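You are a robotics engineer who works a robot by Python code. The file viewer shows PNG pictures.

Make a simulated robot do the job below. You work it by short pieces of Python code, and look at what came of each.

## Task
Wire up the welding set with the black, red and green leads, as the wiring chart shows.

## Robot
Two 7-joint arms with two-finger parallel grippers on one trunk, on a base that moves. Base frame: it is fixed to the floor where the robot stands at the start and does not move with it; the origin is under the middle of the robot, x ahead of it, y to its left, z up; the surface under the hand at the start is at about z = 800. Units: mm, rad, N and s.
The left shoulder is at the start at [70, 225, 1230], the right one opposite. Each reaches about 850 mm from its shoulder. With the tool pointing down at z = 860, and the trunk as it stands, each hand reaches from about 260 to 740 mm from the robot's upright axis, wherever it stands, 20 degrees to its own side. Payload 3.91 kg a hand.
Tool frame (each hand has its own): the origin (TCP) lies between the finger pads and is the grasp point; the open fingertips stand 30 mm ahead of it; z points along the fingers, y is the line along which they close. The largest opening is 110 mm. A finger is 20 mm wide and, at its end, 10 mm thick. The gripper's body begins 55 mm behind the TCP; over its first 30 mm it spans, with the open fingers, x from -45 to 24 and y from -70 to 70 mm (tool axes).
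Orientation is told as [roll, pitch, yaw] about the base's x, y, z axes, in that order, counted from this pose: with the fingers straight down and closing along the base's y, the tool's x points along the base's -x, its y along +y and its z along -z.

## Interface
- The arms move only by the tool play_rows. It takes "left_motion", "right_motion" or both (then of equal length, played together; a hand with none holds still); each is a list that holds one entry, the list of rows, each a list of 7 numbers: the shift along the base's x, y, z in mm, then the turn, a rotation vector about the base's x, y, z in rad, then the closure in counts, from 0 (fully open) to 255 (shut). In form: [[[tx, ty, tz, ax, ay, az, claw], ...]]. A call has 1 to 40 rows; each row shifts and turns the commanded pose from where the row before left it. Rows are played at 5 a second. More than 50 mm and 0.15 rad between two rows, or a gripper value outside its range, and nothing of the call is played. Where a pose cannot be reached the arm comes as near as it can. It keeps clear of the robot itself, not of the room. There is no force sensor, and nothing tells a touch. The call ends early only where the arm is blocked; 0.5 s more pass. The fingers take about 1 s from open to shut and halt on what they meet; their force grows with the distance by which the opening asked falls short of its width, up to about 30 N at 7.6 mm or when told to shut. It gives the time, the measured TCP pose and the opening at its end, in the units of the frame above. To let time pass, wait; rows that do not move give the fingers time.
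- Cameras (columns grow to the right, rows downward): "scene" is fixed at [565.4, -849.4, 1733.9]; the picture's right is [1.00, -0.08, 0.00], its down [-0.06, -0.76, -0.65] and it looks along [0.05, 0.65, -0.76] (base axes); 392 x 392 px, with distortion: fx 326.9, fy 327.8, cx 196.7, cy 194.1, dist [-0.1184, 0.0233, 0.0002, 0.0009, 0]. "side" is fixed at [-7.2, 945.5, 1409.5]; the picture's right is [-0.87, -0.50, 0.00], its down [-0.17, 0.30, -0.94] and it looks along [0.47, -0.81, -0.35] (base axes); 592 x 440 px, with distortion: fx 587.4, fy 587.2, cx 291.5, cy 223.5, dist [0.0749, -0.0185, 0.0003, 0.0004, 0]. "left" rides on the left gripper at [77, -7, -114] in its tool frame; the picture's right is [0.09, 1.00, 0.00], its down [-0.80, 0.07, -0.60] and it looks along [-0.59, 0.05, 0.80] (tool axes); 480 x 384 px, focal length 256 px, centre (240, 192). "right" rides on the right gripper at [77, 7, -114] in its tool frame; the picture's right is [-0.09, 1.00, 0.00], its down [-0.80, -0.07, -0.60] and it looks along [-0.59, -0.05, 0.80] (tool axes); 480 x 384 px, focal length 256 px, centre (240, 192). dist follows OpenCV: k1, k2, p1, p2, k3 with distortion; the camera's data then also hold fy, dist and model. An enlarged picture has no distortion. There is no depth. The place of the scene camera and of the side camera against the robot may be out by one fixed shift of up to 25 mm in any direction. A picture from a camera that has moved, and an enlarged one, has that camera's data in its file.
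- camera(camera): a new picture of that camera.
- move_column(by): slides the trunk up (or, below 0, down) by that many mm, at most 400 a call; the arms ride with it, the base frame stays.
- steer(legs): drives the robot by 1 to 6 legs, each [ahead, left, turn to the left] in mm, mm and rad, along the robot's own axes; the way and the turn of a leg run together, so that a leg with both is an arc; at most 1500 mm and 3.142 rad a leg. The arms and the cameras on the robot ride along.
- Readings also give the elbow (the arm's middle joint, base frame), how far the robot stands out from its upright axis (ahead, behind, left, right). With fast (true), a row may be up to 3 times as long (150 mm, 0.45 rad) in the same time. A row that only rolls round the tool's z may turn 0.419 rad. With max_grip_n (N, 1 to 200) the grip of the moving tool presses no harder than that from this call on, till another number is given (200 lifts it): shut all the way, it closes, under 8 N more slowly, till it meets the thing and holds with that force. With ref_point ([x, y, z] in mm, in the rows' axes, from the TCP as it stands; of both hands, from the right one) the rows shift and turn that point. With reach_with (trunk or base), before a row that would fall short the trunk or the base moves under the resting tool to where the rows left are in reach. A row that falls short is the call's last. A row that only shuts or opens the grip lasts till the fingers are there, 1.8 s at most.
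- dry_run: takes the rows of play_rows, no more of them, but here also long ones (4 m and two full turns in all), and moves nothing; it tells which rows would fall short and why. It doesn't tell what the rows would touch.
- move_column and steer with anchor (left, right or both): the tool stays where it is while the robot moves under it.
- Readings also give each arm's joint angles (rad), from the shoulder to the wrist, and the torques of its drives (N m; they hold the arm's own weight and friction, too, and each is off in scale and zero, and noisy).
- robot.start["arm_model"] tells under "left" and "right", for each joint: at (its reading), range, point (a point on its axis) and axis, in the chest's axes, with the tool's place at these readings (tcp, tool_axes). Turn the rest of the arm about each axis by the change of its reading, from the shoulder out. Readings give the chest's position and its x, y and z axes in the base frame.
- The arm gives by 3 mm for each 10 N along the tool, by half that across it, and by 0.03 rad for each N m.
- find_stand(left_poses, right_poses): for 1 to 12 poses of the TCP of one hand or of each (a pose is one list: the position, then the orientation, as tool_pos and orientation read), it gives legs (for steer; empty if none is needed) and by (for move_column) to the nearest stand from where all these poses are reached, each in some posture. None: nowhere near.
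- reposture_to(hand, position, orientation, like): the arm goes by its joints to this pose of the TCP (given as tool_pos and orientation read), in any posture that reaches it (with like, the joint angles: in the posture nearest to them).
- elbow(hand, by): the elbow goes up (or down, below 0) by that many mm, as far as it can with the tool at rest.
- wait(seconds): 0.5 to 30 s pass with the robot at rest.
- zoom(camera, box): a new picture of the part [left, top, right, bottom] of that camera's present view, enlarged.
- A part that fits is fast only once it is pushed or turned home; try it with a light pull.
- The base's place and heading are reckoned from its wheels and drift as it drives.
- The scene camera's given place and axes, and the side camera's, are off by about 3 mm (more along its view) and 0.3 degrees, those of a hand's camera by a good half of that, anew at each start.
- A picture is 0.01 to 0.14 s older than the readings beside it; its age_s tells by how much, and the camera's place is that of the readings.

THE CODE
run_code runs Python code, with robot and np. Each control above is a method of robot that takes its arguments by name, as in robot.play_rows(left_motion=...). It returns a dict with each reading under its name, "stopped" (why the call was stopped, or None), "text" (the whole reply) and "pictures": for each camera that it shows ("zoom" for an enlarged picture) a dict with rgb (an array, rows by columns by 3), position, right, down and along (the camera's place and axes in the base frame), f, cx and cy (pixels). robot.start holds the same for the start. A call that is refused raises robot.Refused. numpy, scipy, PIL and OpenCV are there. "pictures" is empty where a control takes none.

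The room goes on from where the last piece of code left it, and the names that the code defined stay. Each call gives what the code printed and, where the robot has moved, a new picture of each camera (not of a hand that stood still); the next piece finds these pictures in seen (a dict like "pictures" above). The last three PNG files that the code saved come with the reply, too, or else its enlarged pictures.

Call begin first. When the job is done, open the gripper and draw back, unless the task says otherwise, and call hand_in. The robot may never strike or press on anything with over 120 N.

Request:
begin()

```text
The code runs in /workdir/runs/start0.
t: 0.0
left_tool_pos: [373.4, 29.1, 1220.6]
left_orientation: [0.002, 0.002, 0.001]
left_finger_gap: 109.8
left_joint angles: [2.875, 0.225, -2.18, 1.918, -0.855, 1.103, -3.004]
left_joint torques: [7.8, 2.24, 2.67, -6.96, 0.06, -0.01, 0.02]
left_elbow: [155.3, 279.8, 1516.0]
right_tool_pos: [468.6, -297.1, 1206.6]
right_orientation: [-0.001, 0.003, -0.001]
right_finger_gap: 110.0
right_joint angles: [-0.358, 2.553, 0.553, 1.688, -1.386, 0.88, 2.241]
right_joint torques: [11.88, 5.67, 4.06, -6.42, -0.05, -0.21, 0.02]
right_elbow: [174.2, -383.4, 1463.8]
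trunk travel left (down, up): [-725.0, 215.0]
robot x, y, heading: [-0.3, -1.1, 0.001]
stands out: [520.0, 265.0, 343.0, 464.0]
chest position: [3.8, -2.4, 1230.2]
chest axes: [[1.0, 0.0, -0.0033], [0.0, 1.0, 0.001], [0.0033, -0.001, 1.0]]
at 0 s; pictures: scene, right, left, side
```

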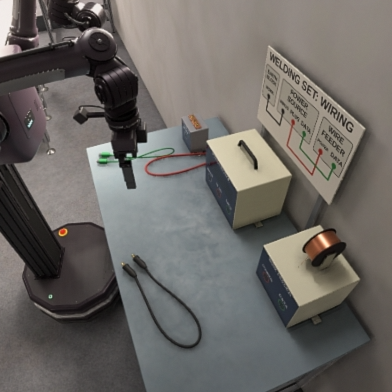

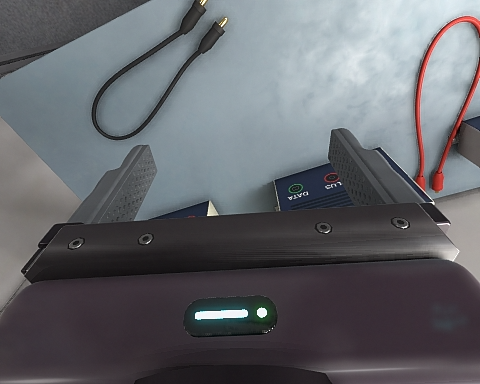

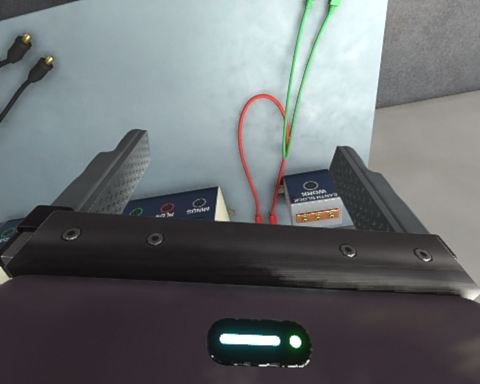

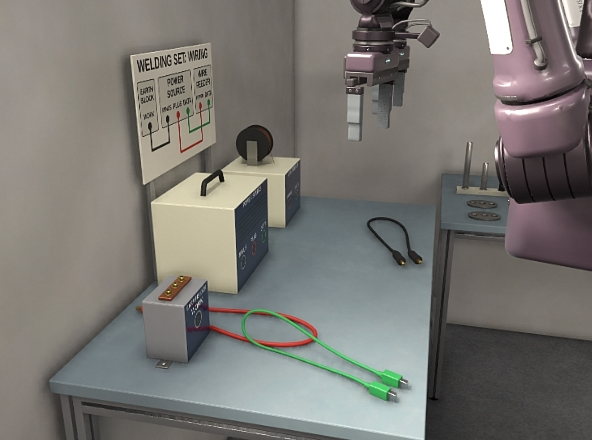

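```python
import numpy as np, cv2
from PIL import Image
def save(p,name):
    Image.fromarray(np.asarray(p['rgb']).astype(np.uint8)).save(name)
z=robot.zoom(camera='scene',box=[250,40,370,210]); save(z['pictures']['zoom'],'a.png'); print(z['text'])
z=robot.zoom(camera='side',box=[120,30,230,190]); save(z['pictures']['zoom'],'b.png')
z=robot.zoom(camera='side',box=[120,150,430,420]); save(z['pictures']['zoom'],'c.png')
print(robot.start.keys())
print(robot.start['arm_model'])
for k,v in robot.start['pictures'].items(): print(k,{a:b for a,b in v.items() if a!='rgb'})
```

```text
2.18 times; it has an f, cx and cy of its own
dict_keys(['stopped', 'text', 't', 'left_tool_pos', 'left_orientation', 'left_finger_gap', 'left_joint angles', 'left_joint torques', 'left_elbow', 'right_tool_pos', 'right_orientation', 'right_finger_gap', 'right_joint angles', 'right_joint torques', 'right_elbow', 'trunk travel left (down, up)', 'robot x, y, heading', 'stands out', 'chest position', 'chest axes', 'pictures', 'arm_model'])
{'left': {'at': [2.87508, 0.22515, -2.17939, 1.91759, -0.85573, 1.10218, -3.00424], 'range': [[-1.15192, 2.96706], [-0.40143, 2.56563], [-2.56563, 2.56563], [0.03491, 2.51327], [-1.46608, 1.46608], [-2.00713, 2.00713], [-3.00197, 3.00197]], 'point': [[66.0, 156.3, 0.3], [66.0, 226.3, 0.2], [88.8, 246.4, 84.9], [154.1, 277.5, 283.0], [299.1, 40.2, 217.6], [365.5, 31.0, 184.1], [365.9, 31.0, 129.1]], 'axis': [[0.0, -1.0, 0.001], [-0.9656, 0.0003, 0.2602], [-0.2536, -0.2242, -0.941], [0.759, 0.5569, -0.3373], [-0.4423, 0.0609, -0.8948], [0.1368, 0.9906, -0.0002], [-0.0057, 0.001, 1.0]], 'slides': [False, False, False, False, False, False, False], 'tcp': [366.6, 30.9, -5.9], 'tool_axes': [[-1.0, 0.0, -0.0057], [0.0, 1.0, -0.001], [0.0057, -0.001, -1.0]]}, 'right': {'at':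 [-0.35727, 2.55394, 0.55379, 1.68738, -1.38649, 0.87965, 2.24048], 'range': [[-1.15192, 2.96706], [-0.40143, 2.56563], [-2.56563, 2.56563], [0.03491, 2.51327], [-1.46608, 1.46608], [-2.00713, 2.00713], [-3.00197, 3.00197]], 'point': [[66.0, -153.7, 0.6], [66.0, -223.7, 0.6], [91.9, -273.6, 70.9], [170.5, -381.1, 234.6], [423.2, -248.8, 217.9], [459.3, -294.2, 170.4], [459.6, -294.3, 115.4]], 'axis': [[0.0, -1.0, 0.001], [-0.938, 0.0004, 0.3467], [0.2885, -0.5536, 0.7812], [-0.3298, 0.7085, 0.6239], [0.3912, -0.4989, 0.7734], [0.7842, 0.6205, 0.0036], [0.0056, -0.0013, -1.0]], 'slides': [False, False, False, False, False, False, False], 'tcp': [460.4, -294.4, -19.6], 'tool_axes': [[-1.0, 0.0003, -0.0056], [0.0003, 1.0, -0.0013], [0.0056, -0.0013, -1.0]]}}
scene {'position': array([ 565.4, -849.4, 1733.9]), 'right': array([ 0.9965, -0.0831,  0.    ]), 'down': array([-0.063 , -0.7558, -0.6518]), 'along': array([ 0.0541,  0.6495, -0.7584]), 'f': 326.9, 'cx': 196.7, 'cy': 194.1, 'fy': 327.8, 'dist': array([-0.1184,  0.0233,  0.0002,  0.0009,  0.    ]), 'model': 'radial', 'age_s': 0.116}
right {'position': array([ 392.3, -290.5, 1319.4]), 'right': array([8.660e-02, 9.963e-01, 4.000e-04]), 'down': array([ 0.8012, -0.0699,  0.5943]), 'along': array([ 0.592 , -0.0512, -0.8043]), 'f': 256.2, 'cx': 240.0, 'cy': 192.0, 'age_s': 0.133}
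left {'position': array([ 299.1,   21.5, 1336.8]), 'right': array([-0.0879,  0.9961,  0.0022]), 'down': array([0.8024, 0.0695, 0.5927]), 'along': array([ 0.5903,  0.0539, -0.8055]), 'f': 256.2, 'cx': 240.0, 'cy': 192.0, 'age_s': 0.109}
side {'position': array([  -7.2,  945.5, 1409.5]), 'right': array([-0.8672, -0.4979,  0.    ]), 'down': array([-0.1728,  0.301 , -0.9378]), 'along': array([ 0.4669, -0.8133, -0.3471]), 'f': 587.4, 'cx': 291.5, 'cy': 223.5, 'fy': 587.2, 'dist': array([ 0.0749, -0.0185,  0.0003,  0.0004,  0.    ]), 'model': 'radial', 'age_s': 0.128}
at 0 s; pictures: a.png, b.png, c.png
```

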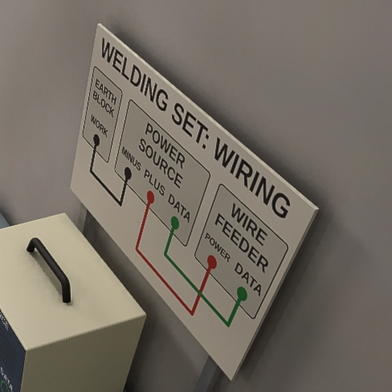

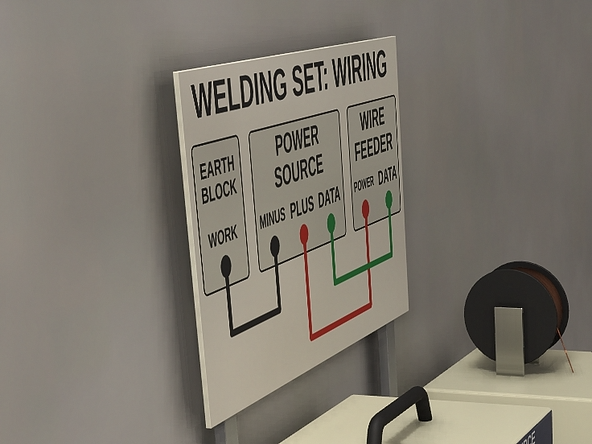

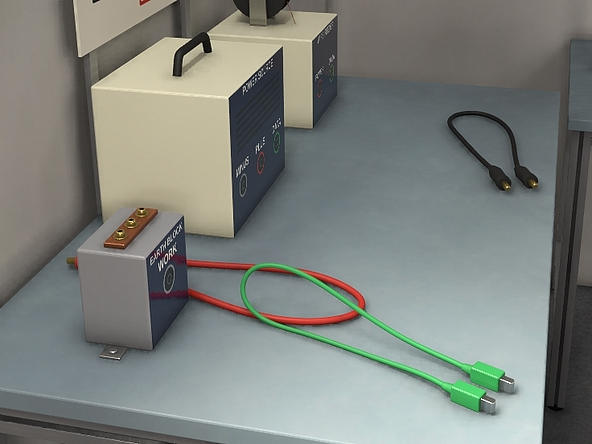

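```python
def Z(cam,box,name):
    z=robot.zoom(camera=cam,box=box); p=z['pictures']['zoom']; save(p,name); return p
Z('side',[350,355,430,415],'a.png')
Z('side',[370,225,440,277],'b.png')
Z('right',[165,0,245,64],'c.png')
```

```text
at 0 s; pictures: a.png, b.png, c.png
```

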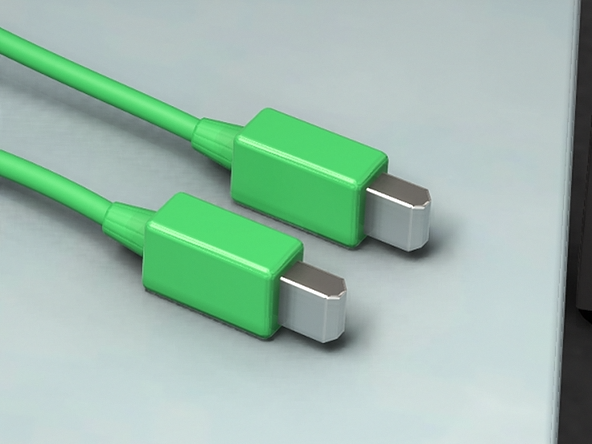

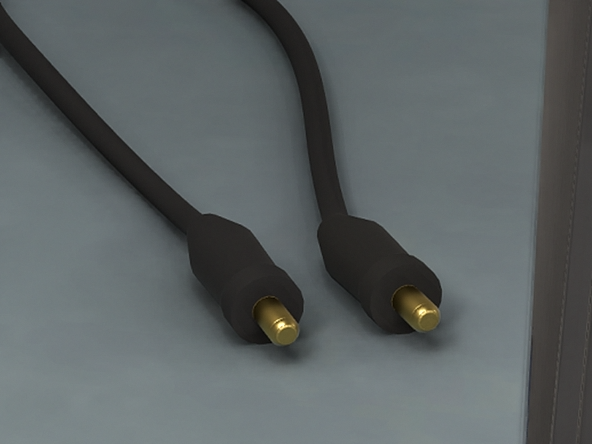

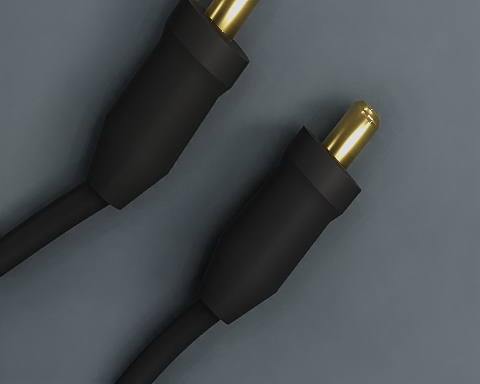

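```python
Z('right',[270,150,350,214],'a.png')
Z('left',[240,160,340,240],'b.png')
Z('right',[400,140,480,204],'c.png')
```

```text
at 0 s; pictures: a.png, b.png, c.png
```

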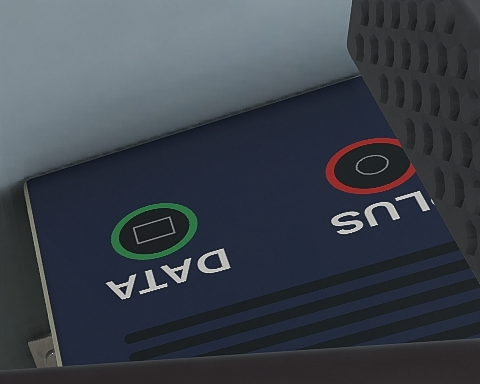

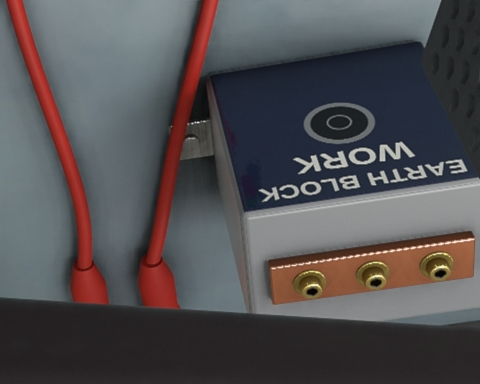

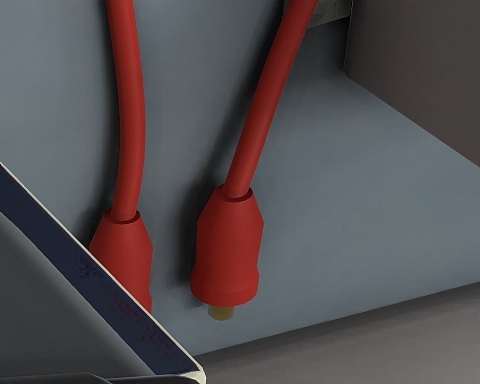

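```python
from scipy.spatial.transform import Rotation as Rot
def ray(p,u,v):
    fx=p['f']; fy=p.get('fy',fx)
    if 'dist' in p and p['dist'] is not None and np.any(p['dist']):
        K=np.array([[fx,0,p['cx']],[0,fy,p['cy']],[0,0,1.]])
        x,y=cv2.undistortPoints(np.array([[[u,v]]],float),K,np.array(p['dist'],float))[0,0]
    else: x=(u-p['cx'])/fx; y=(v-p['cy'])/fy
    d=x*np.array(p['right'])+y*np.array(p['down'])+np.array(p['along'])
    return np.array(p['position'],float), d/np.linalg.norm(d)
def onz(p,u,v,z):
    o,d=ray(p,u,v); return o+d*(z-o[2])/d[2]
def onplane(p,u,v,P0,n):
    o,d=ray(p,u,v); return o+d*np.dot(np.array(P0)-o,n)/np.dot(d,n)
def proj(p,X):
    r=np.array(X,float)-p['position']
    x=r@p['right'];y=r@p['down'];z=r@p['along']
    x/=z;y/=z
    if 'dist' in p and p['dist'] is not None:
        k1,k2,p1,p2,k3=p['dist']; r2=x*x+y*y; c=1+k1*r2+k2*r2*r2+k3*r2**3
        x,y=x*c+2*p1*x*y+p2*(r2+2*x*x), y*c+p1*(r2+2*y*y)+2*p2*x*y
    return np.array([p['f']*x+p['cx'],p.get('fy',p['f'])*y+p['cy']])
def tri(*obs):
    A=np.zeros((3,3));b=np.zeros(3);rs=[]
    for p,u,v in obs:
        o,d=ray(p,u,v);M=np.eye(3)-np.outer(d,d);A+=M;b+=M@o;rs.append((o,M))
    X=np.linalg.solve(A,b)
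    return X,[round(float(np.linalg.norm(M@(X-o))),2) for o,M in rs]
np.set_printoptions(precision=2,suppress=True)
S=robot.start['pictures']
sc,sd,L,R=S['scene'],S['side'],S['left'],S['right']
for n,(u,v) in dict(tabFL=(85,148),tabBR=(370,338),tabF2=(147,391),blk1=(124,266),blk2=(135,257),blkloop=(185,347),g1=(99,155),g2=(99,162),ps_fl=(209,186),ps_fr=(233,229),ps_br=(281,212),wf_fl=(256,274),wf_fr=(287,328),wf_br=(340,303)).items():
    print(n,onz(sc,u,v,800))
for n,(u,v) in dict(tabBL=(50,382),eb_fl=(188,362),eb_fr=(209,331),eb_bl=(147,357),ps_fl=(238,293),ps_fr=(267,249),wf_fl=(286,227),g1=(408,386),g2=(396,399),b1=(404,264),b2=(421,262),tabFR=(436,206),tabF=(425,439)).items():
    print(n,onz(sd,u,v,800))
print(tri((R,295.5,188.5),(L,135,213)))
print(tri((R,332,177.5),(L,167,208)))
print(tri((R,227,19),(L,51,59)))
for k in S: 
    Image.fromarray(S[k]['rgb']).resize((S[k]['rgb'].shape[1]*2,S[k]['rgb'].shape[0]*2),Image.LANCZOS).save(k+'.png')
```

```text
tabFL [167.5  254.97 800.  ]
tabBR [1078.82 -627.69  800.  ]
tabF2 [ 449.75 -699.92  800.  ]
blk1 [ 374.85 -331.87  800.  ]
blk2 [ 409.22 -301.45  800.  ]
blkloop [ 554.15 -595.81  800.  ]
g1 [235.46 203.22 800.  ]
g2 [240.59 159.68 800.  ]
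ps_fl [682.6  -12.68 800.  ]
ps_fr [ 743.94 -218.23  800.  ]
ps_br [ 929.37 -159.99  800.  ]
wf_fl [ 790.18 -394.01  800.  ]
wf_fr [ 846.42 -570.56  800.  ]
wf_br [1026.09 -515.25  800.  ]
tabBL [782.05 401.61 800.  ]
eb_fl [614.54 240.67 800.  ]
eb_fr [647.75 135.25 800.  ]
eb_bl [690.7  264.75 800.  ]
ps_fl [692.06 -29.44 800.  ]
ps_fr [ 771.64 -279.54  800.  ]
wf_fl [ 811.92 -448.85  800.  ]
g1 [243.92 109.87 800.  ]
g2 [249.19 153.55 800.  ]
b1 [ 421.51 -369.07  800.  ]
b2 [ 388.71 -402.34  800.  ]
tabFR [ 488.61 -856.93  800.  ]
tabF [179.11 221.27 800.  ]
(array([ 731.41, -196.9 ,  861.9 ]), [1.06, 1.06])
(array([ 711.89, -118.97,  857.96]), [1.16, 1.16])
(array([ 411.19, -313.46,  815.76]), [0.6, 0.6])
at 0 s; pictures: right.png, left.png, side.png
```

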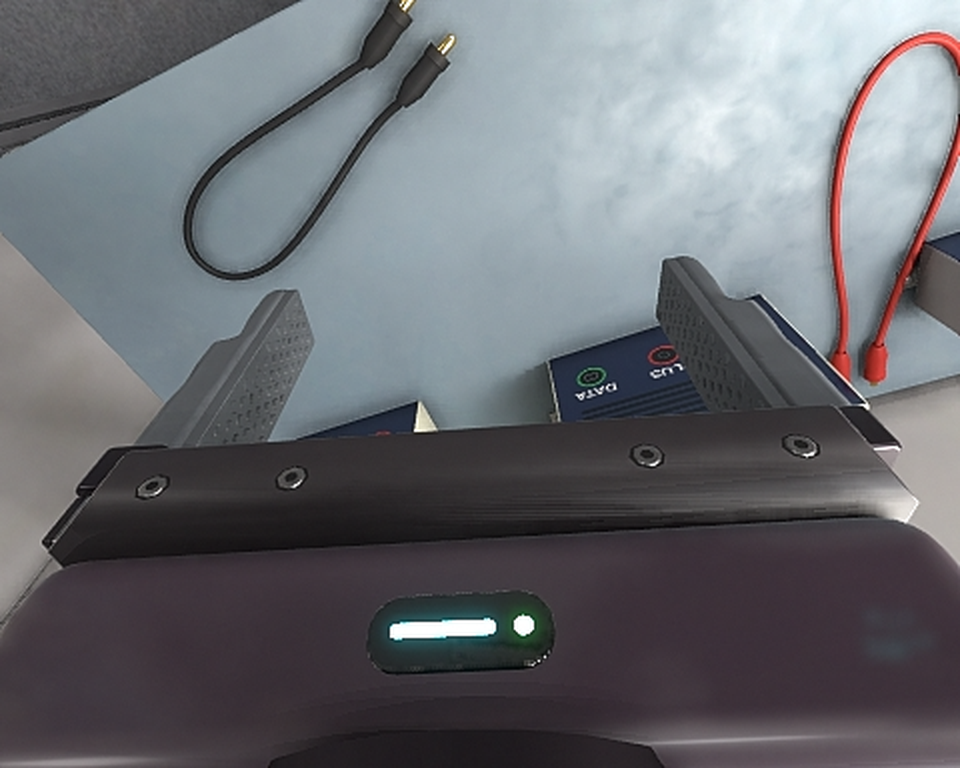

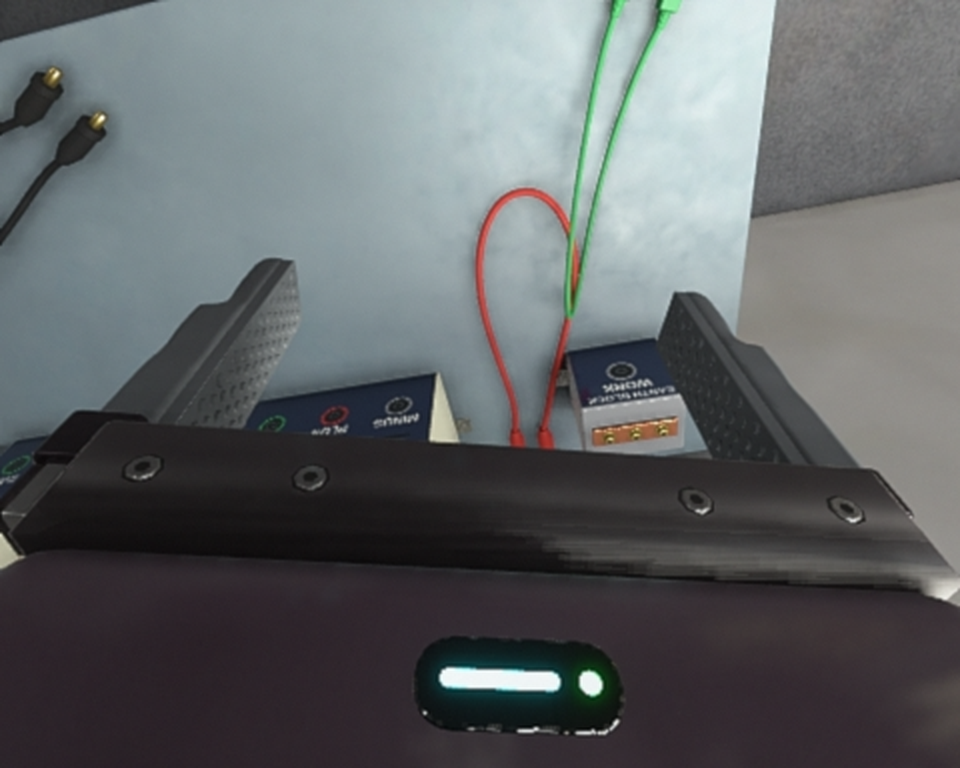

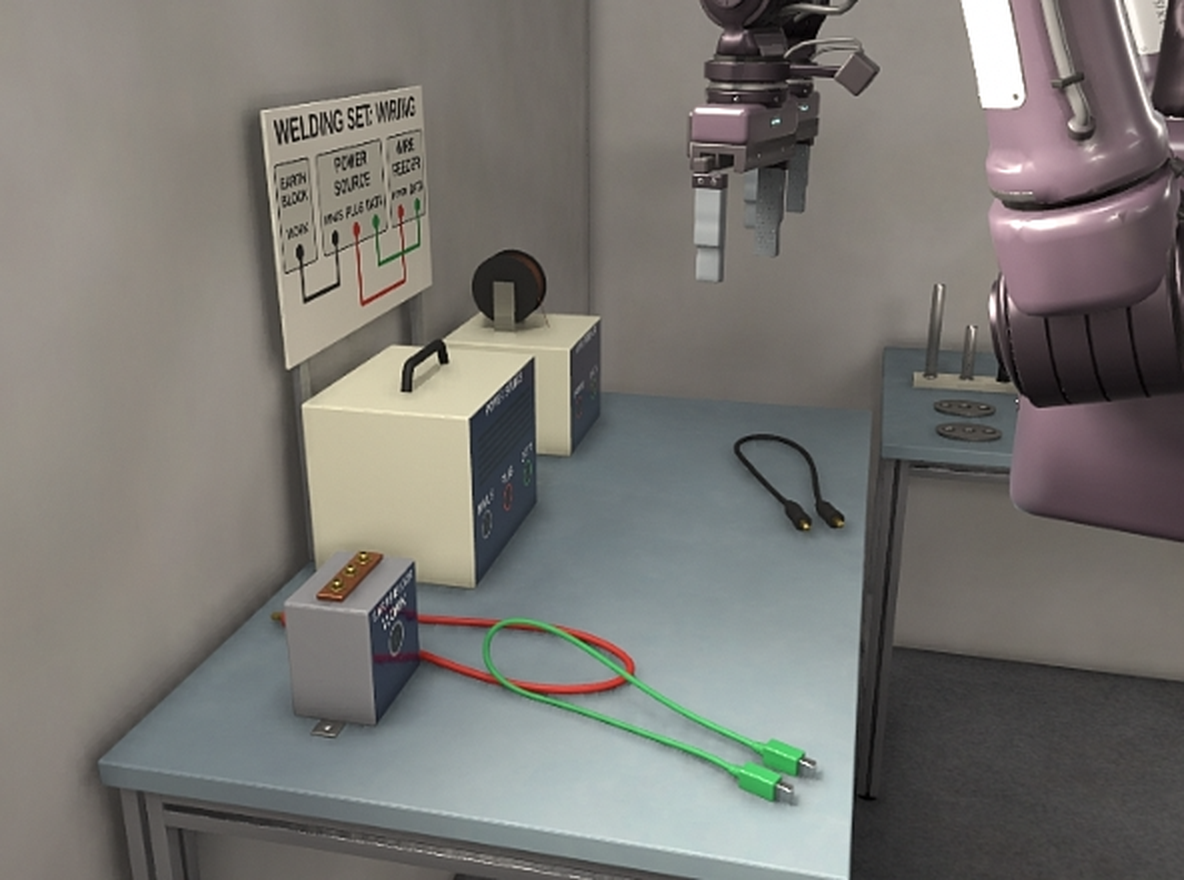

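```python
for n,(u,v) in dict(t2a=(442,175),t2b=(441,224),t2c=(505,229)).items(): print(n,onz(sd,u,v,800))
for n,(u,v) in dict(b1=(22,285),b2=(75,310),b3=(119,290),b4=(105,232),b5=(70,223)).items(): print(n,onz(sc,u,v,200),onz(sc,u,v,250))
Z('scene',[0,130,200,392],'a.png')
Z('scene',[230,210,340,340],'b.png')
Z('side',[225,150,315,290],'c.png')
```

```text
t2a [  579.94 -1232.35   800.  ]
t2b [ 425.82 -699.92  800.  ]
t2c [ 255.22 -750.12  800.  ]
b1 [-279.28  -77.53  200.  ] [-251.75 -102.69  250.  ]
b2 [  22.88 -225.25  200.  ] [  40.57 -245.6   250.  ]
b3 [ 233.96 -133.29  200.  ] [ 244.76 -156.63  250.  ]
b4 [131.46 225.2  200.  ] [145.61 190.17 250.  ]
b5 [-83.51 304.19 200.  ] [-62.36 266.59 250.  ]
at 0 s; pictures: a.png, b.png, c.png
```

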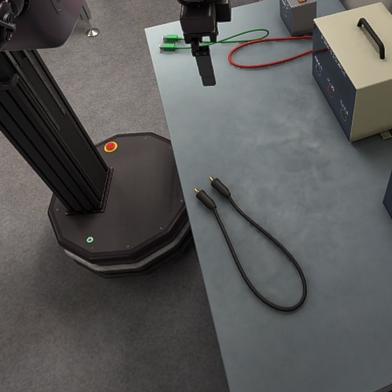

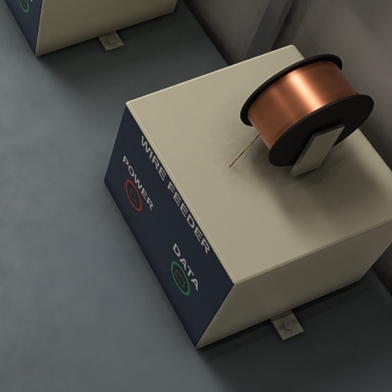

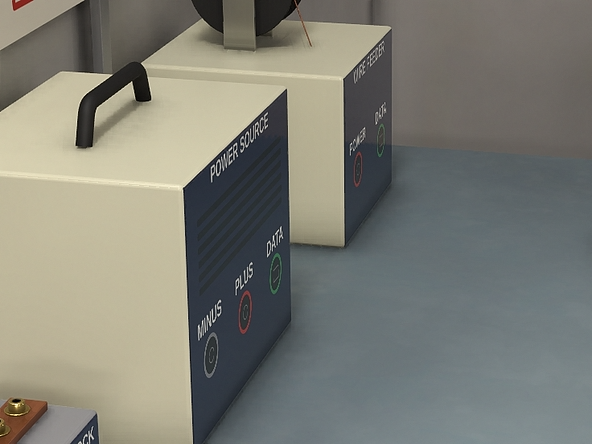

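```python
r=robot.steer(legs=[[-60,0,0],[0,0,0.288],[0,-330,0]])
print(r['text'])
```

```text
t: 4.0
left_tool_pos: [384.9, -176.3, 1221.2]
left_orientation: [-0.001, 0.0, 0.289]
left_finger_gap: 109.8
left_joint angles: [2.876, 0.227, -2.182, 1.918, -0.857, 1.103, -3.007]
left_joint torques: [7.46, 1.61, 3.09, -7.16, 0.17, 0.07, 0.06]
left_elbow: [106.5, -2.9, 1514.4]
right_tool_pos: [566.4, -462.2, 1207.2]
right_orientation: [-0.001, 0.002, 0.288]
right_finger_gap: 110.0
right_joint angles: [-0.36, 2.557, 0.555, 1.686, -1.388, 0.881, 2.241]
right_joint torques: [12.56, 4.42, 3.6, -6.43, -0.03, -0.32, 0.01]
right_elbow: [313.8, -629.5, 1466.9]
trunk travel left (down, up): [-725.0, 215.0]
robot x, y, heading: [37.1, -311.4, 0.29]
stands out: [521.0, 265.0, 346.0, 460.0]
chest position: [38.9, -310.4, 1229.0]
chest axes: [[0.9589, 0.2836, -0.0032], [-0.2837, 0.9589, -0.001], [0.0028, 0.0019, 1.0]]
at 4 s; pictures: scene, right, left, side
```

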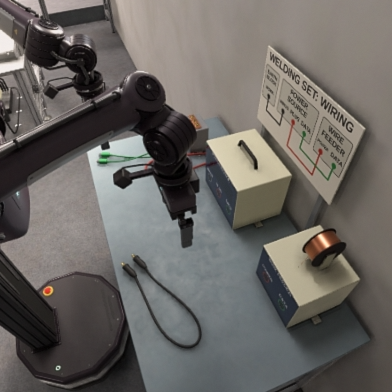

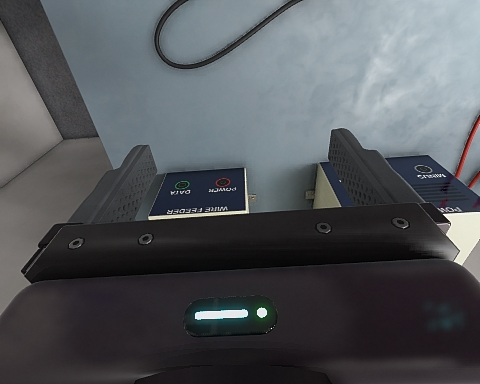

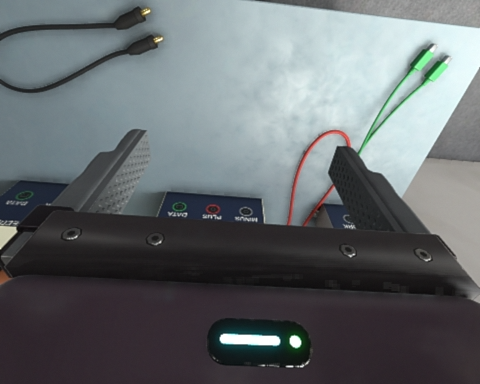

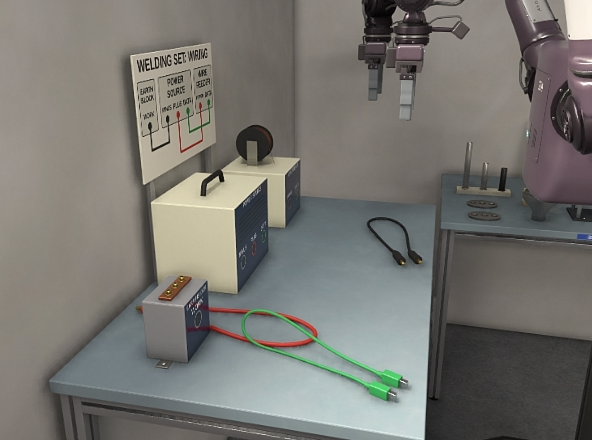

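```python
TH=0.288
RT=Rot.from_euler('z',TH).as_matrix()
def T2B(p): return RT@np.array(p,float)
def B2T(p): return RT.T@np.array(p,float)
R0=np.diag([-1.,1,-1])
def ori2R(o): return Rot.from_euler('xyz',o).as_matrix()@R0
def R2ori(R): return Rot.from_matrix(R@R0).as_euler('xyz')
def TR(yaw=0,tilt=0,roll=0):
    # table-frame yaw (deg), tilt: fingers lean forward, roll about the forward axis
    return Rot.from_euler('z',TH+np.radians(yaw)).as_matrix()@Rot.from_euler('x',np.radians(roll)).as_matrix()@Rot.from_euler('y',-np.radians(tilt)).as_matrix()@R0
ST=dict(r); CL={'left':0,'right':0}
def upd(r):
    for k,v in r.items():
        if k!='pictures': ST[k]=v
    if r.get('stopped'): print('STOPPED',r['stopped'])
    return r
def pose(h): return np.array(ST[h+'_tool_pos'],float), ori2R(ST[h+'_orientation'])
def show(h):
    p,R=pose(h); e=Rot.from_matrix(RT.T@R@R0).as_euler('xyz',degrees=True)
    print(h,'T',B2T(p),'rpy',e,'gap',ST[h+'_finger_gap'],'q',np.array(ST[h+'_joint angles']),'elb',B2T(ST[h+'_elbow']).round())
def mkrows(p0,R0_,wps,claw,step=35,astep=0.11):
    rows=[]
    for p1,R1 in wps:
        d=np.array(p1)-p0; w=Rot.from_matrix(R1@R0_.T).as_rotvec()
        n=max(1,int(np.ceil(max(np.linalg.norm(d)/step,np.linalg.norm(w)/astep))))
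        rows+=[[*map(float,d/n),*map(float,w/n),claw]]*n
        p0,R0_=np.array(p1,float),R1
    return rows
def dry(h,wps):
    p,R=pose(h); rows=mkrows(p,R,wps,CL[h],step=100,astep=0.3)
    return robot.dry_run(**{h+'_motion':[rows]})['text']
print(dry('left',[(T2B([300,55,1100]),TR()),(T2B([300,55,900]),TR())]))
print(dry('right',[(T2B([300,-450,1100]),TR()),(T2B([300,-450,900]),TR())]))
show('left');show('right')
```

```text
left hand would fall short: row 1, 2, 3, 4, 5, 6 (row 1: joint 1, 7 at its end (1 is at the shoulder); short by 44.0 mm and 0.0 rad; another posture of the arm reaches the last pose; with reach_with the robot looks for a place from which the rows are in reach)
right hand would fall short: row 3, 4, 5 (row 3: joint 5, 7 at its end (1 is at the shoulder); short by 7.0 mm and 0.0 rad; another posture of the arm reaches the last pose; with reach_with the robot looks for a place from which the rows are in reach)
left T [ 318.97 -278.36 1221.2 ] rpy [-0.06  0.    0.06] gap 109.8 q [ 2.88  0.23 -2.18  1.92 -0.86  1.1  -3.01] elb [ 101.  -33. 1514.]
right T [ 411.79 -604.04 1207.2 ] rpy [-0.06  0.11  0.  ] gap 110.0 q [-0.36  2.56  0.56  1.69 -1.39  0.88  2.24] elb [ 122. -693. 1467.]
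at 4 s; pictures: scene, side
```

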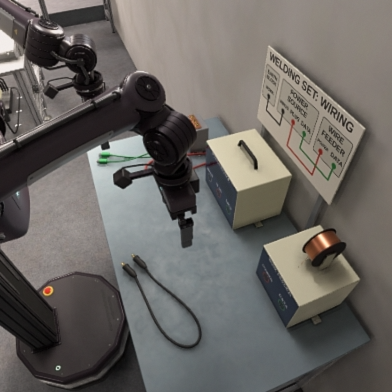

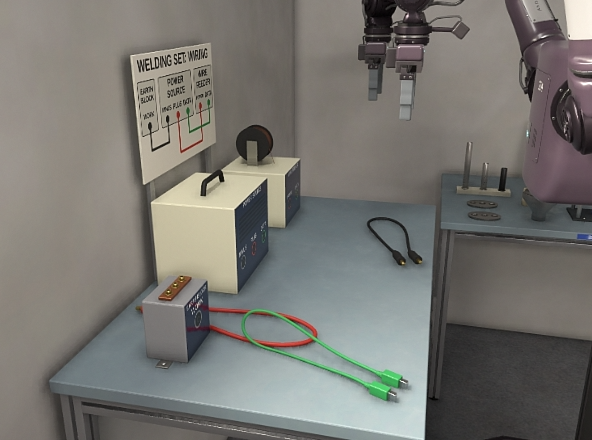

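```python
from scipy.optimize import least_squares
AM=robot.start['arm_model']
def rodr(a,t):
    K=np.array([[0,-a[2],a[1]],[a[2],0,-a[0]],[-a[1],a[0],0]]); return np.eye(3)+np.sin(t)*K+(1-np.cos(t))*K@K
AX={h:[np.array(a)/np.linalg.norm(a) for a in AM[h]['axis']] for h in AM}
def chest():
    return np.array(ST['chest position'],float), np.array(ST['chest axes'],float).T
def fk(h,q,ch=None,pts=False):
    m=AM[h]; R=np.eye(3); t=np.zeros(3); P=[];A=[]
    for i in range(7):
        p=np.array(m['point'][i]); P.append(R@p+t); A.append(R@AX[h][i])
        Ri=rodr(AX[h][i],q[i]-m['at'][i]); t=t+R@(p-Ri@p); R=R@Ri
    c,C=ch if ch is not None else chest()
    pos=C@(R@np.array(m['tcp'])+t)+c; Rt=C@R@np.array(m['tool_axes']).T
    if pts: return pos,Rt,np.array([C@p+c for p in P]),np.array([C@a for a in A])
    return pos,Rt
for h in AM:
    p,Rr,P,A=fk(h,ST[h+'_joint angles'],pts=True); print(p,ST[h+'_tool_pos'],R2ori(Rr),P[3],ST[h+'_elbow'])
LIM={h:np.array(AM[h]['range']) for h in AM}
def ik(h,p,R,q0,ch=None,iters=60,center=0.0):
    q=np.array(q0,float); lo,hi=LIM[h].T; mid=(lo+hi)/2; half=(hi-lo)/2
    for it in range(iters):
        pp,RR,P,A=fk(h,q,ch,True)
        e=np.r_[(p-pp)/300,Rot.from_matrix(R@RR.T).as_rotvec()]
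        J=np.vstack([np.cross(A,pp-P).T/300,A.T])
        Ji=J.T@np.linalg.inv(J@J.T+1e-3*np.eye(6))
        dq=Ji@e
        if center and it<iters-8:
            x=(q-mid)/half; dq+=(np.eye(7)-np.linalg.pinv(J)@J)@(-center*x**5)
        s=np.abs(dq).max()
        if s>0.4: dq*=0.4/s
        q=np.clip(q+dq,lo,hi)
        if not center and np.linalg.norm(e)<1e-4: break
    return q,np.linalg.norm(e), np.min(np.minimum(q-lo,hi-q))
def sols(h,p,R,n=25,ch=None,seed=0):
    rg=np.random.default_rng(seed); lo,hi=LIM[h].T; out=[]
    for i in range(n):
        q,e,m=ik(h,p,R,lo+(hi-lo)*rg.random(7),ch,80,center=0.5)
        if e<2e-3 and not any(np.abs(q-o[0]).max()<0.3 for o in out): out.append((q,m))
    out.sort(key=lambda o:-o[1]); return out
import time
t0=time.time()
for h,pt,Rr in [('left',[300,55,900],TR()),('left',[600,-240,880],TR(0,30)),('left',[600,0,880],TR(0,30)),('right',[300,-450,900],TR()),('right',[600,-400,880],TR(0,30)),('right',[600,-740,880],TR(0,30))]:
    print(h,pt)
    for q,m in sols(h,T2B(pt),Rr): print('  ',q,round(m,2),B2T(fk(h,q,pts=True)[2][3]).round())
print(time.time()-t0)
```

```text
[ 381.65 -175.6  1222.09] [384.9, -176.3, 1221.2] [-0.   -0.    0.29] [ 108.33    0.42 1511.2 ] [106.5, -2.9, 1514.4]
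[ 563.7  -461.56 1207.91] [566.4, -462.2, 1207.2] [-0.    0.    0.29] [ 311.71 -626.04 1463.61] [313.8, -629.5, 1466.9]
left [300, 55, 900]
   [-0.59  2.01  0.14  2.13 -0.97  0.06  2.31] 0.38 [ 104.  189. 1324.]
   [ 1.33  1.46 -1.54  2.08 -1.4  -0.13  2.18] 0.07 [  68.  213. 1216.]
   [ 2.22 -0.13  2.51  2.16  0.57  0.17  2.92] 0.05 [ 262. -110. 1397.]
left [600, -240, 880]
   [ 0.76  0.19 -0.65  1.22 -0.84 -1.18  1.42] 0.59 [ 232.  -39. 1025.]
   [ 0.54  0.01 -0.45  1.32 -0.06 -1.33  0.5 ] 0.41 [184. -89. 980.]
left [600, 0, 880]
   [ 0.49  0.26  0.1   1.32 -0.81 -1.21  0.68] 0.65 [169.  -4. 983.]
   [ 1.    0.82 -1.06  1.29 -0.97 -0.51  1.68] 0.49 [ 205.  124. 1120.]
   [ 0.45  0.01  0.24  1.41 -0.09 -1.33 -0.15] 0.41 [162. -77. 967.]
   [ 0.49 -0.1   0.27  1.39  0.36 -1.32 -0.62] 0.3 [ 172. -107.  974.]
right [300, -450, 900]
   [ 1.64  0.74 -1.89  2.16 -1.31 -0.11  2.97] 0.03 [ 249. -721. 1240.]
right [600, -400, 880]
   [ 0.75  0.23 -0.62  1.25 -0.89 -1.15  1.43] 0.58 [ 227. -591. 1024.]
   [ 0.5   0.02 -0.38  1.36 -0.04 -1.33  0.42] 0.42 [ 176. -530.  976.]
right [600, -740, 880]
   [ 0.57  0.34  0.36  1.12 -0.83 -1.16  0.4 ] 0.64 [ 182. -638. 1003.]
   [ 0.99  0.93 -1.    1.08 -0.94 -0.31  1.43] 0.53 [ 182. -763. 1133.]
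   [ 0.79  0.82 -0.56  1.06 -1.02 -0.52  1.22] 0.45 [ 177. -746. 1093.]
   [ 0.74 -0.06  0.65  1.17  0.6  -1.25 -1.21] 0.34 [ 229. -527. 1018.]
5.935337543487549
at 4 s; pictures: none, as the robot has not moved
```

```python
c0,C0=chest()
cands=[('left',[300,55,900],TR()),('left',[310,55,835],TR(-165,0)),('left',[450,-50,835],TR(0,30)),('left',[610,-240,880],TR(0,30)),('left',[610,0,880],TR(0,30)),('left',[520,-120,900],TR(-60,40)),
('right',[300,-450,900],TR()),('right',[310,-460,835],TR(105,30)),('right',[610,-240,880],TR(0,30)),('right',[610,-740,880],TR(0,30))]
for dz in [0,100,200]:
    print('dz',dz)
    for h,pt,Rr in cands:
        s=sols(h,T2B(pt),Rr,n=14,ch=(c0+[0,0,dz],C0))
        print(' ',h,pt,*[(q.round(1),round(m,2)) for q,m in s[:2]])
```

```text
dz 0
  left [300, 55, 900] (array([-0.6,  2. ,  0.1,  2.1, -1. ,  0.1,  2.3]), np.float64(0.38)) (array([ 1.3,  1.5, -1.5,  2.1, -1.4, -0.1,  2.2]), np.float64(0.07))
  left [310, 55, 835] (array([-0.9,  2.2,  0.2,  2. , -0.7,  0. , -0.5]), np.float64(0.25)) (array([ 1.1,  1.4, -1.5,  1.9, -1.2, -0.2, -0.8]), np.float64(0.23))
  left [450, -50, 835] (array([ 0.6,  1. , -0.9,  1.9, -0.9, -0.7,  1.9]), np.float64(0.6)) (array([-0.1,  0.1,  0.2,  1.9, -0.6, -1.3,  0.5]), np.float64(0.51))
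  left [610, -240, 880] (array([ 0.6,  0. , -0.4,  1.3, -0.1, -1.3,  0.6]), np.float64(0.41))
  left [610, 0, 880] (array([ 1. ,  0.8, -1.1,  1.2, -1. , -0.5,  1.7]), np.float64(0.5)) (array([ 0.6,  0.4, -0.2,  1.2, -1. , -1. ,  1. ]), np.float64(0.49))
  left [520, -120, 900] (array([ 1.1,  1. , -1.3,  1.6, -0.8,  0.1,  1. ]), np.float64(0.62)) (array([ 1.8, -0.2,  2.4,  1.5,  1.2, -0.2,  2.4]), np.float64(0.12))
  right [300, -450, 900]
  right [310, -460, 835] (array([ 1. ,  1.1, -1.5,  1.9, -1. ,  0.1,  0.5]), np.float64(0.44))
  right [610, -240, 880] (array([ 0.9, -0.1, -0.8,  0.9, -0.5, -1.2,  1.2]), np.float64(0.27))
  right [610, -740, 880] (array([ 0.6,  0.4,  0.3,  1.1, -0.8, -1.1,  0.4]), np.float64(0.66)) (array([ 1. ,  0.9, -1. ,  1. , -0.9, -0.3,  1.4]), np.float64(0.52))
dz 100
  left [300, 55, 900] (array([ 0.9,  1.3, -1.4,  1.9, -1.2, -0.3,  2.1]), np.float64(0.31)) (array([-1.1,  2.1,  0.2,  2. , -0.6, -0. ,  2.3]), np.float64(0.09))
  left [310, 55, 835] (array([ 0.7,  1.2, -1.3,  1.7, -1. , -0.3, -1. ]), np.float64(0.42)) (array([-0. , -0.1,  0.7,  1.7, -1.1, -1.7, -2.5]), np.float64(0.29))
  left [450, -50, 835] (array([ 0.5,  0.9, -1. ,  1.6, -0.5, -0.7,  1.6]), np.float64(0.86)) (array([ 0. ,  0.6, -0.4,  1.7, -0.5, -0.9,  1. ]), np.float64(0.86))
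  left [610, -240, 880] (array([ 0.6,  0.1, -0.6,  1. , -0.2, -1. ,  0.8]), np.float64(0.49))
  left [610, 0, 880] (array([ 0.6,  0.5, -0.6,  1. , -0.7, -0.7,  1.1]), np.float64(0.76)) (array([ 0.8,  0.7, -1. ,  1. , -0.7, -0.5,  1.4]), np.float64(0.75))
  left [520, -120, 900] (array([ 0.9,  0.8, -1.2,  1.3, -0.7,  0.1,  0.8]), np.float64(0.72)) (array([ 1.5, -0.2,  2.3,  1.2,  1.2, -0.4,  2.5]), np.float64(0.17))
  right [300, -450, 900] (array([-0.2,  0.2, -0.4,  2. ,  0.4, -1.8,  0. ]), np.float64(0.21))
  right [310, -460, 835] (array([ 0.8,  0.9, -1.4,  1.7, -0.9,  0. ,  0.3]), np.float64(0.53))
  right [610, -240, 880] (array([ 0.9, -0.2, -0.9,  0.5, -0.3, -0.9,  1.2]), np.float64(0.18))
  right [610, -740, 880] (array([ 0.6,  0.5, -0.1,  0.8, -0.7, -0.7,  0.5]), np.float64(0.75)) (array([ 0.9,  0.7, -1. ,  0.8, -0.7, -0.2,  1.2]), np.float64(0.73))
dz 200
  left [300, 55, 900] (array([ 0.5,  1.2, -1.2,  1.6, -1. , -0.4,  1.8]), np.float64(0.49)) (array([-0.1, -0.1,  0.3,  1.6,  0.9, -1.5, -1.2]), np.float64(0.31))
  left [310, 55, 835] (array([ 0.5,  1. , -1.2,  1.4, -0.9, -0.4, -1.2]), np.float64(0.61)) (array([ 0.1,  0.8, -0.6,  1.3, -1. , -0.6, -1.5]), np.float64(0.47))
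  left [450, -50, 835] (array([ 0.4,  0.7, -1. ,  1.3, -0.2, -0.6,  1.3]), np.float64(1.12)) (array([-0. ,  0.4, -0.3,  1.3, -0.2, -0.7,  0.5]), np.float64(0.75))
  left [610, -240, 880] (array([ 0.8, -0. , -0.9,  0.5, -0.2, -0.6,  1. ]), np.float64(0.37)) (array([ 0.8, -0.4,  0.6,  0.3,  0.5, -0.3, -0.7]), np.float64(0.01))
  left [610, 0, 880] (array([ 0.7,  0.4, -0.6,  0.6, -0.4, -0.5,  0.8]), np.float64(0.57)) (array([ 0.9,  0.5, -1.4,  0.6, -0.5, -0.2,  1.5]), np.float64(0.56))
  left [520, -120, 900] (array([ 0.7,  0.6, -1.2,  1. , -0.7,  0.2,  0.6]), np.float64(0.8)) (array([ 0.4,  0.1,  0.3,  0.8, -1. , -0.8, -0.5]), np.float64(0.44))
  right [300, -450, 900] (array([-0.2,  0. , -0.4,  1.7,  0.5, -1.5, -0.2]), np.float64(0.45)) (array([ 0.6,  0.7, -1.3,  1.6, -1.2, -0.7,  2.3]), np.float64(0.24))
  right [310, -460, 835] (array([ 0.6,  0.7, -1.3,  1.3, -0.9,  0. ,  0. ]), np.float64(0.6)) (array([ 0.1, -0.2,  0.6,  1.2, -1.2, -1.4, -1.2]), np.float64(0.22))
  right [610, -240, 880]
  right [610, -740, 880]
at 4 s; pictures: none, as the robot has not moved
```

```python
upd(robot.move_column(by=110))
def repo(h,pt,R,like):
    q,e,m=ik(h,T2B(pt),R,like,None,80,center=0.3)
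    print('plan q',q,'err',e,'margin',m)
    r=upd(robot.reposture_to(hand=h,position=[float(x) for x in T2B(pt)],orientation=[float(x) for x in R2ori(R)],like=[float(x) for x in q]))
    show(h); return r
repo('left',[400,0,1050],TR(0,20),[0.9,1.1,-1.2,1.9,-1.0,-0.5,1.9])
```

```text
plan q [ 1.36  1.32 -1.47  2.09 -1.24 -0.33  2.27] err 8.262676086467728e-16 margin 0.22686879292953233
left T [ 400.13   -0.16 1051.  ] rpy [ -0.11 -20.    -0.06] gap 109.8 q [ 1.38  1.33 -1.48  2.1  -1.25 -0.32  2.28] elb [ 103.  201. 1321.]
at 13 s; pictures: scene, right, left, side
```

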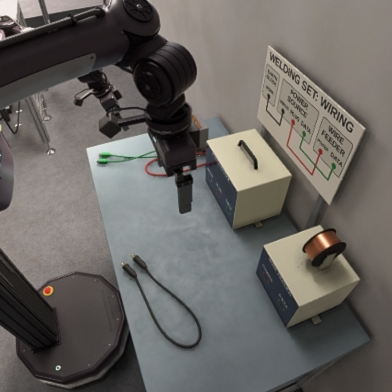

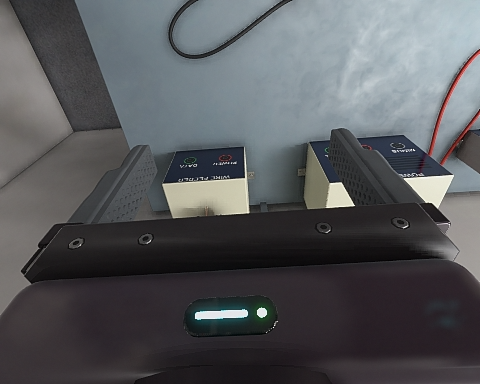

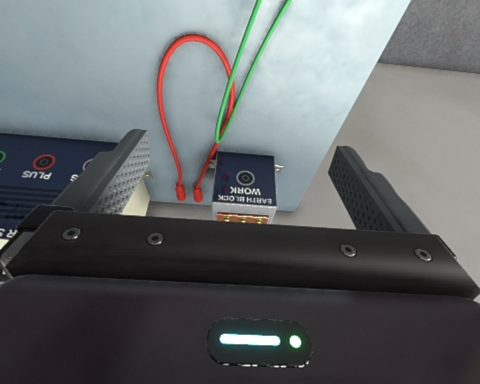

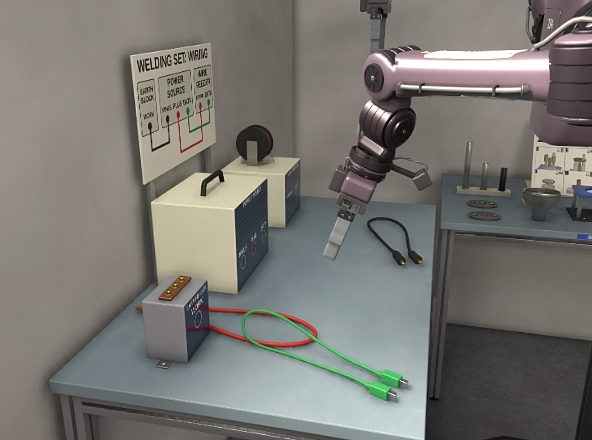

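```python
def go(h,wps,claw=None,step=35,astep=0.11,check=True,quiet=False,**kw):
    # wps in table frame: (pos, R)
    if claw is not None: CL[h]=claw
    p,R=pose(h)
    rows=mkrows(p,R,[(T2B(a),b) for a,b in wps],CL[h],step,astep)
    for i in range(0,len(rows),40):
        ch=rows[i:i+40]
        if check:
            t=robot.dry_run(**{h+'_motion':[ch]})['text']
            if 'fall short' in t and 'would fall short' in t: print('DRY:',t); return None
        r=upd(robot.play_rows(**{h+'_motion':[ch]},**kw))
        if r.get('stopped'): break
    if not quiet: show(h)
    return r
p,R_=pose('left')
print(dry('left',[(T2B([320,55,900]),TR())]))
r=go('left',[([320,55,900],TR())])
print(r['text'] if r else '')
```

```text
every row is in reach
left T [320.28  55.93 899.2 ] rpy [ 0.    0.17 -0.06] gap 109.8 q [ 1.1   1.3  -1.62  1.83 -1.11 -0.24  2.05] elb [ 104.  198. 1290.]
t: 14.7
left_tool_pos: [291.2, 144.6, 899.2]
left_orientation: [0.0, 0.003, 0.287]
left_finger_gap: 109.8
left_joint angles: [1.103, 1.297, -1.621, 1.831, -1.108, -0.244, 2.047]
left_joint torques: [9.1, 3.93, 7.07, 1.92, -0.06, 0.01, 0.03]
left_elbow: [43.6, 219.1, 1290.2]
right_tool_pos: [566.5, -461.7, 1316.8]
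right_orientation: [0.001, 0.002, 0.289]
right_finger_gap: 110.0
right_joint angles: [-0.351, 2.562, 0.55, 1.679, -1.391, 0.892, 2.232]
right_joint torques: [11.42, 5.89, 3.99, -6.63, 0.0, -0.16, 0.0]
right_elbow: [309.7, -628.7, 1573.9]
left joints allow a turn about the tool's z of: [5.061, -0.873]
trunk travel left (down, up): [-835.0, 105.0]
robot x, y, heading: [37.2, -311.7, 0.29]
stands out: [521.0, 265.0, 575.0, 459.0]
chest position: [38.2, -311.6, 1336.3]
chest axes: [[0.959, 0.2835, -0.0033], [-0.2835, 0.959, -0.0005], [0.003, 0.0014, 1.0]]
at 15 s; pictures: scene, left, side
```

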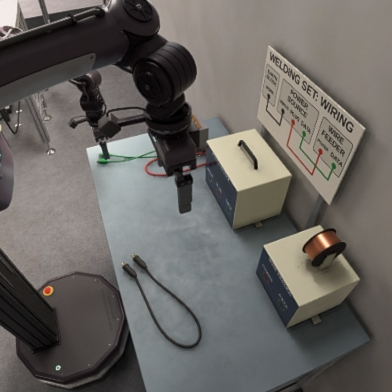

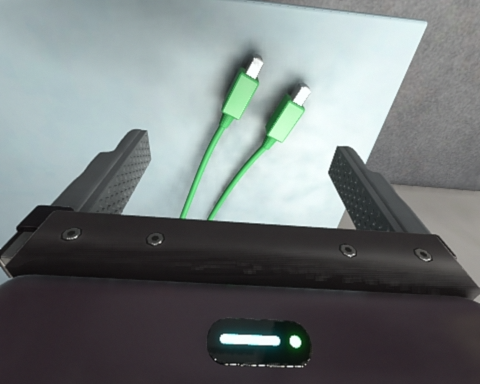

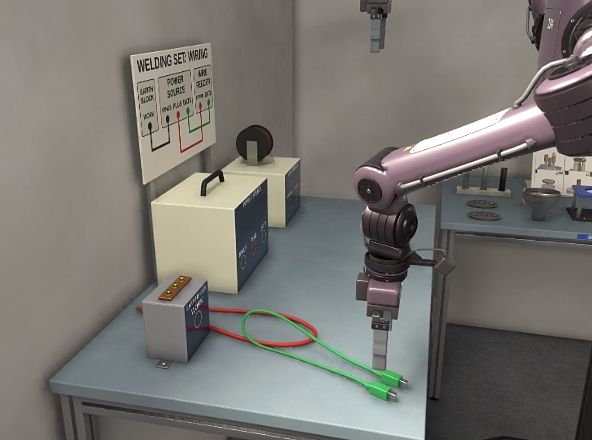

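```python
ga=Z('left',[210,50,320,150],'a.png')
gb=Z('side',[355,355,425,410],'b.png')
print({k:v for k,v in ga.items() if k!='rgb'},ga['rgb'].shape)
```

```text
{'position': array([ 221.1,  114.5, 1013.5]), 'right': array([-0.37,  0.93,  0.  ]), 'down': array([0.75, 0.29, 0.59]), 'along': array([ 0.55,  0.22, -0.81]), 'f': 983.9, 'cx': 144.0, 'cy': 545.3, 'age_s': 0.128} (384, 480, 3)
at 15 s; pictures: a.png, b.png
```

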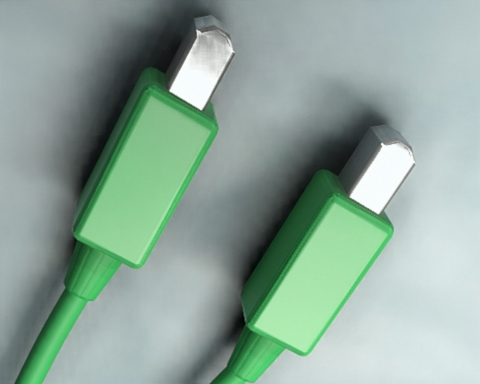

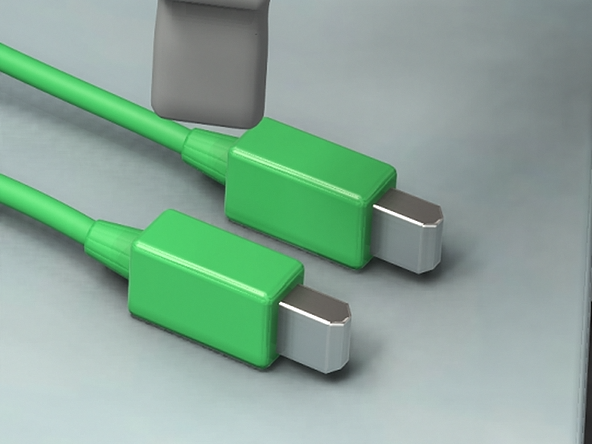

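```python
for zt in [816,820]:
    P=[B2T(onz(ga,u,v,zt)) for u,v in [(331,194),(394,226),(308,357),(247,327)]]
    print(zt,np.array(P),np.linalg.norm(P[0]-P[1]),np.linalg.norm(P[1]-P[2]))
    P=[B2T(onz(ga,u,v,zt-3)) for u,v in [(349,197),(379,213),(413,163),(382,146)]]
    print(np.array(P),np.linalg.norm(P[0]-P[1]),np.linalg.norm(P[1]-P[2]))
b=onz(gb,268,369,800); print(B2T(b))
nrm=T2B([0.25,0.97,0])
for uv in [(268,369),(270,298),(129,315),(132,243),(281,303),(279,355),(331,323),(329,374),(350,316)]:
    print(uv,B2T(onplane(gb,*uv,b,nrm)))
```

```text
816 [[300.39  88.9  816.  ]
 [305.55 102.78 816.  ]
 [335.37  90.82 816.  ]
 [329.57  76.51 816.  ]] 14.812845556536276 32.127553788510966
[[301.51  93.25 813.  ]
 [304.14  99.98 813.  ]
 [293.93 104.42 813.  ]
 [291.31  97.61 813.  ]] 7.22081728032462 11.129812232675773
820 [[299.25  88.05 820.  ]
 [304.31 101.65 820.  ]
 [333.53  89.94 820.  ]
 [327.85  75.91 820.  ]] 14.512838557922844 31.476869154819603
[[300.37  92.33 817.  ]
 [302.95  98.92 817.  ]
 [292.95 103.28 817.  ]
 [290.38  96.6  817.  ]] 7.07676107523086 10.907771090876778
[297.16  84.9  800.  ]
(268, 369) [297.16  84.9  800.  ]
(270, 298) [297.71  84.75 816.96]
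(129, 315) [326.26  77.4  802.74]
(132, 243) [326.45  77.35 820.2 ]
(281, 303) [295.44  85.34 816.56]
(279, 355) [295.14  85.42 804.13]
(331, 323) [285.22  87.97 815.39]
(329, 374) [284.89  88.06 803.24]
(350, 316) [281.57  88.92 818.36]
at 15 s; pictures: none, as the robot has not moved
```

```python
repo('right',[480,-660,1050],TR(0,30),[0.9,1.0,-1.1,1.7,-0.9,-0.5,1.7])
```

```text
plan q [ 1.03  1.29 -1.13  1.86 -1.05 -0.4   1.97] err 1.1143363182122416e-15 margin 0.4144953281010135
right T [ 480.98 -660.94 1049.8 ] rpy [  0.   -29.79   0.17] gap 110.0 q [ 0.96  1.28 -1.05  1.87 -1.06 -0.41  1.96] elb [ 103. -820. 1291.]
at 19 s; pictures: scene, right, side
```

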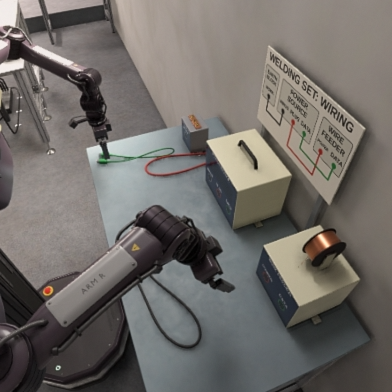

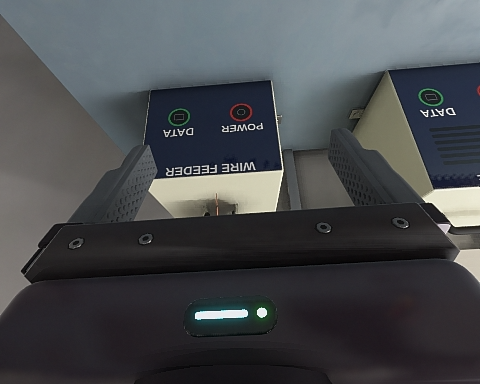

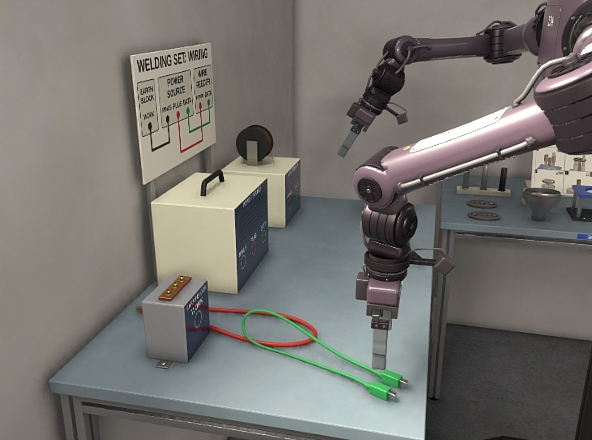

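```python
w0=Z('right',[160,90,260,140],'a.png')
go('right',[([560,-690,900],TR(0,30))])
w1=robot.camera(camera='right')['pictures']['right']
```

```text
right T [ 559.06 -689.59  900.4 ] rpy [  0.   -29.97  -0.23] gap 110.0 q [ 0.88  0.96 -1.22  1.27 -0.68 -0.34  1.59] elb [ 162. -769. 1225.]
at 20 s; pictures: scene, right, side, a.png
```

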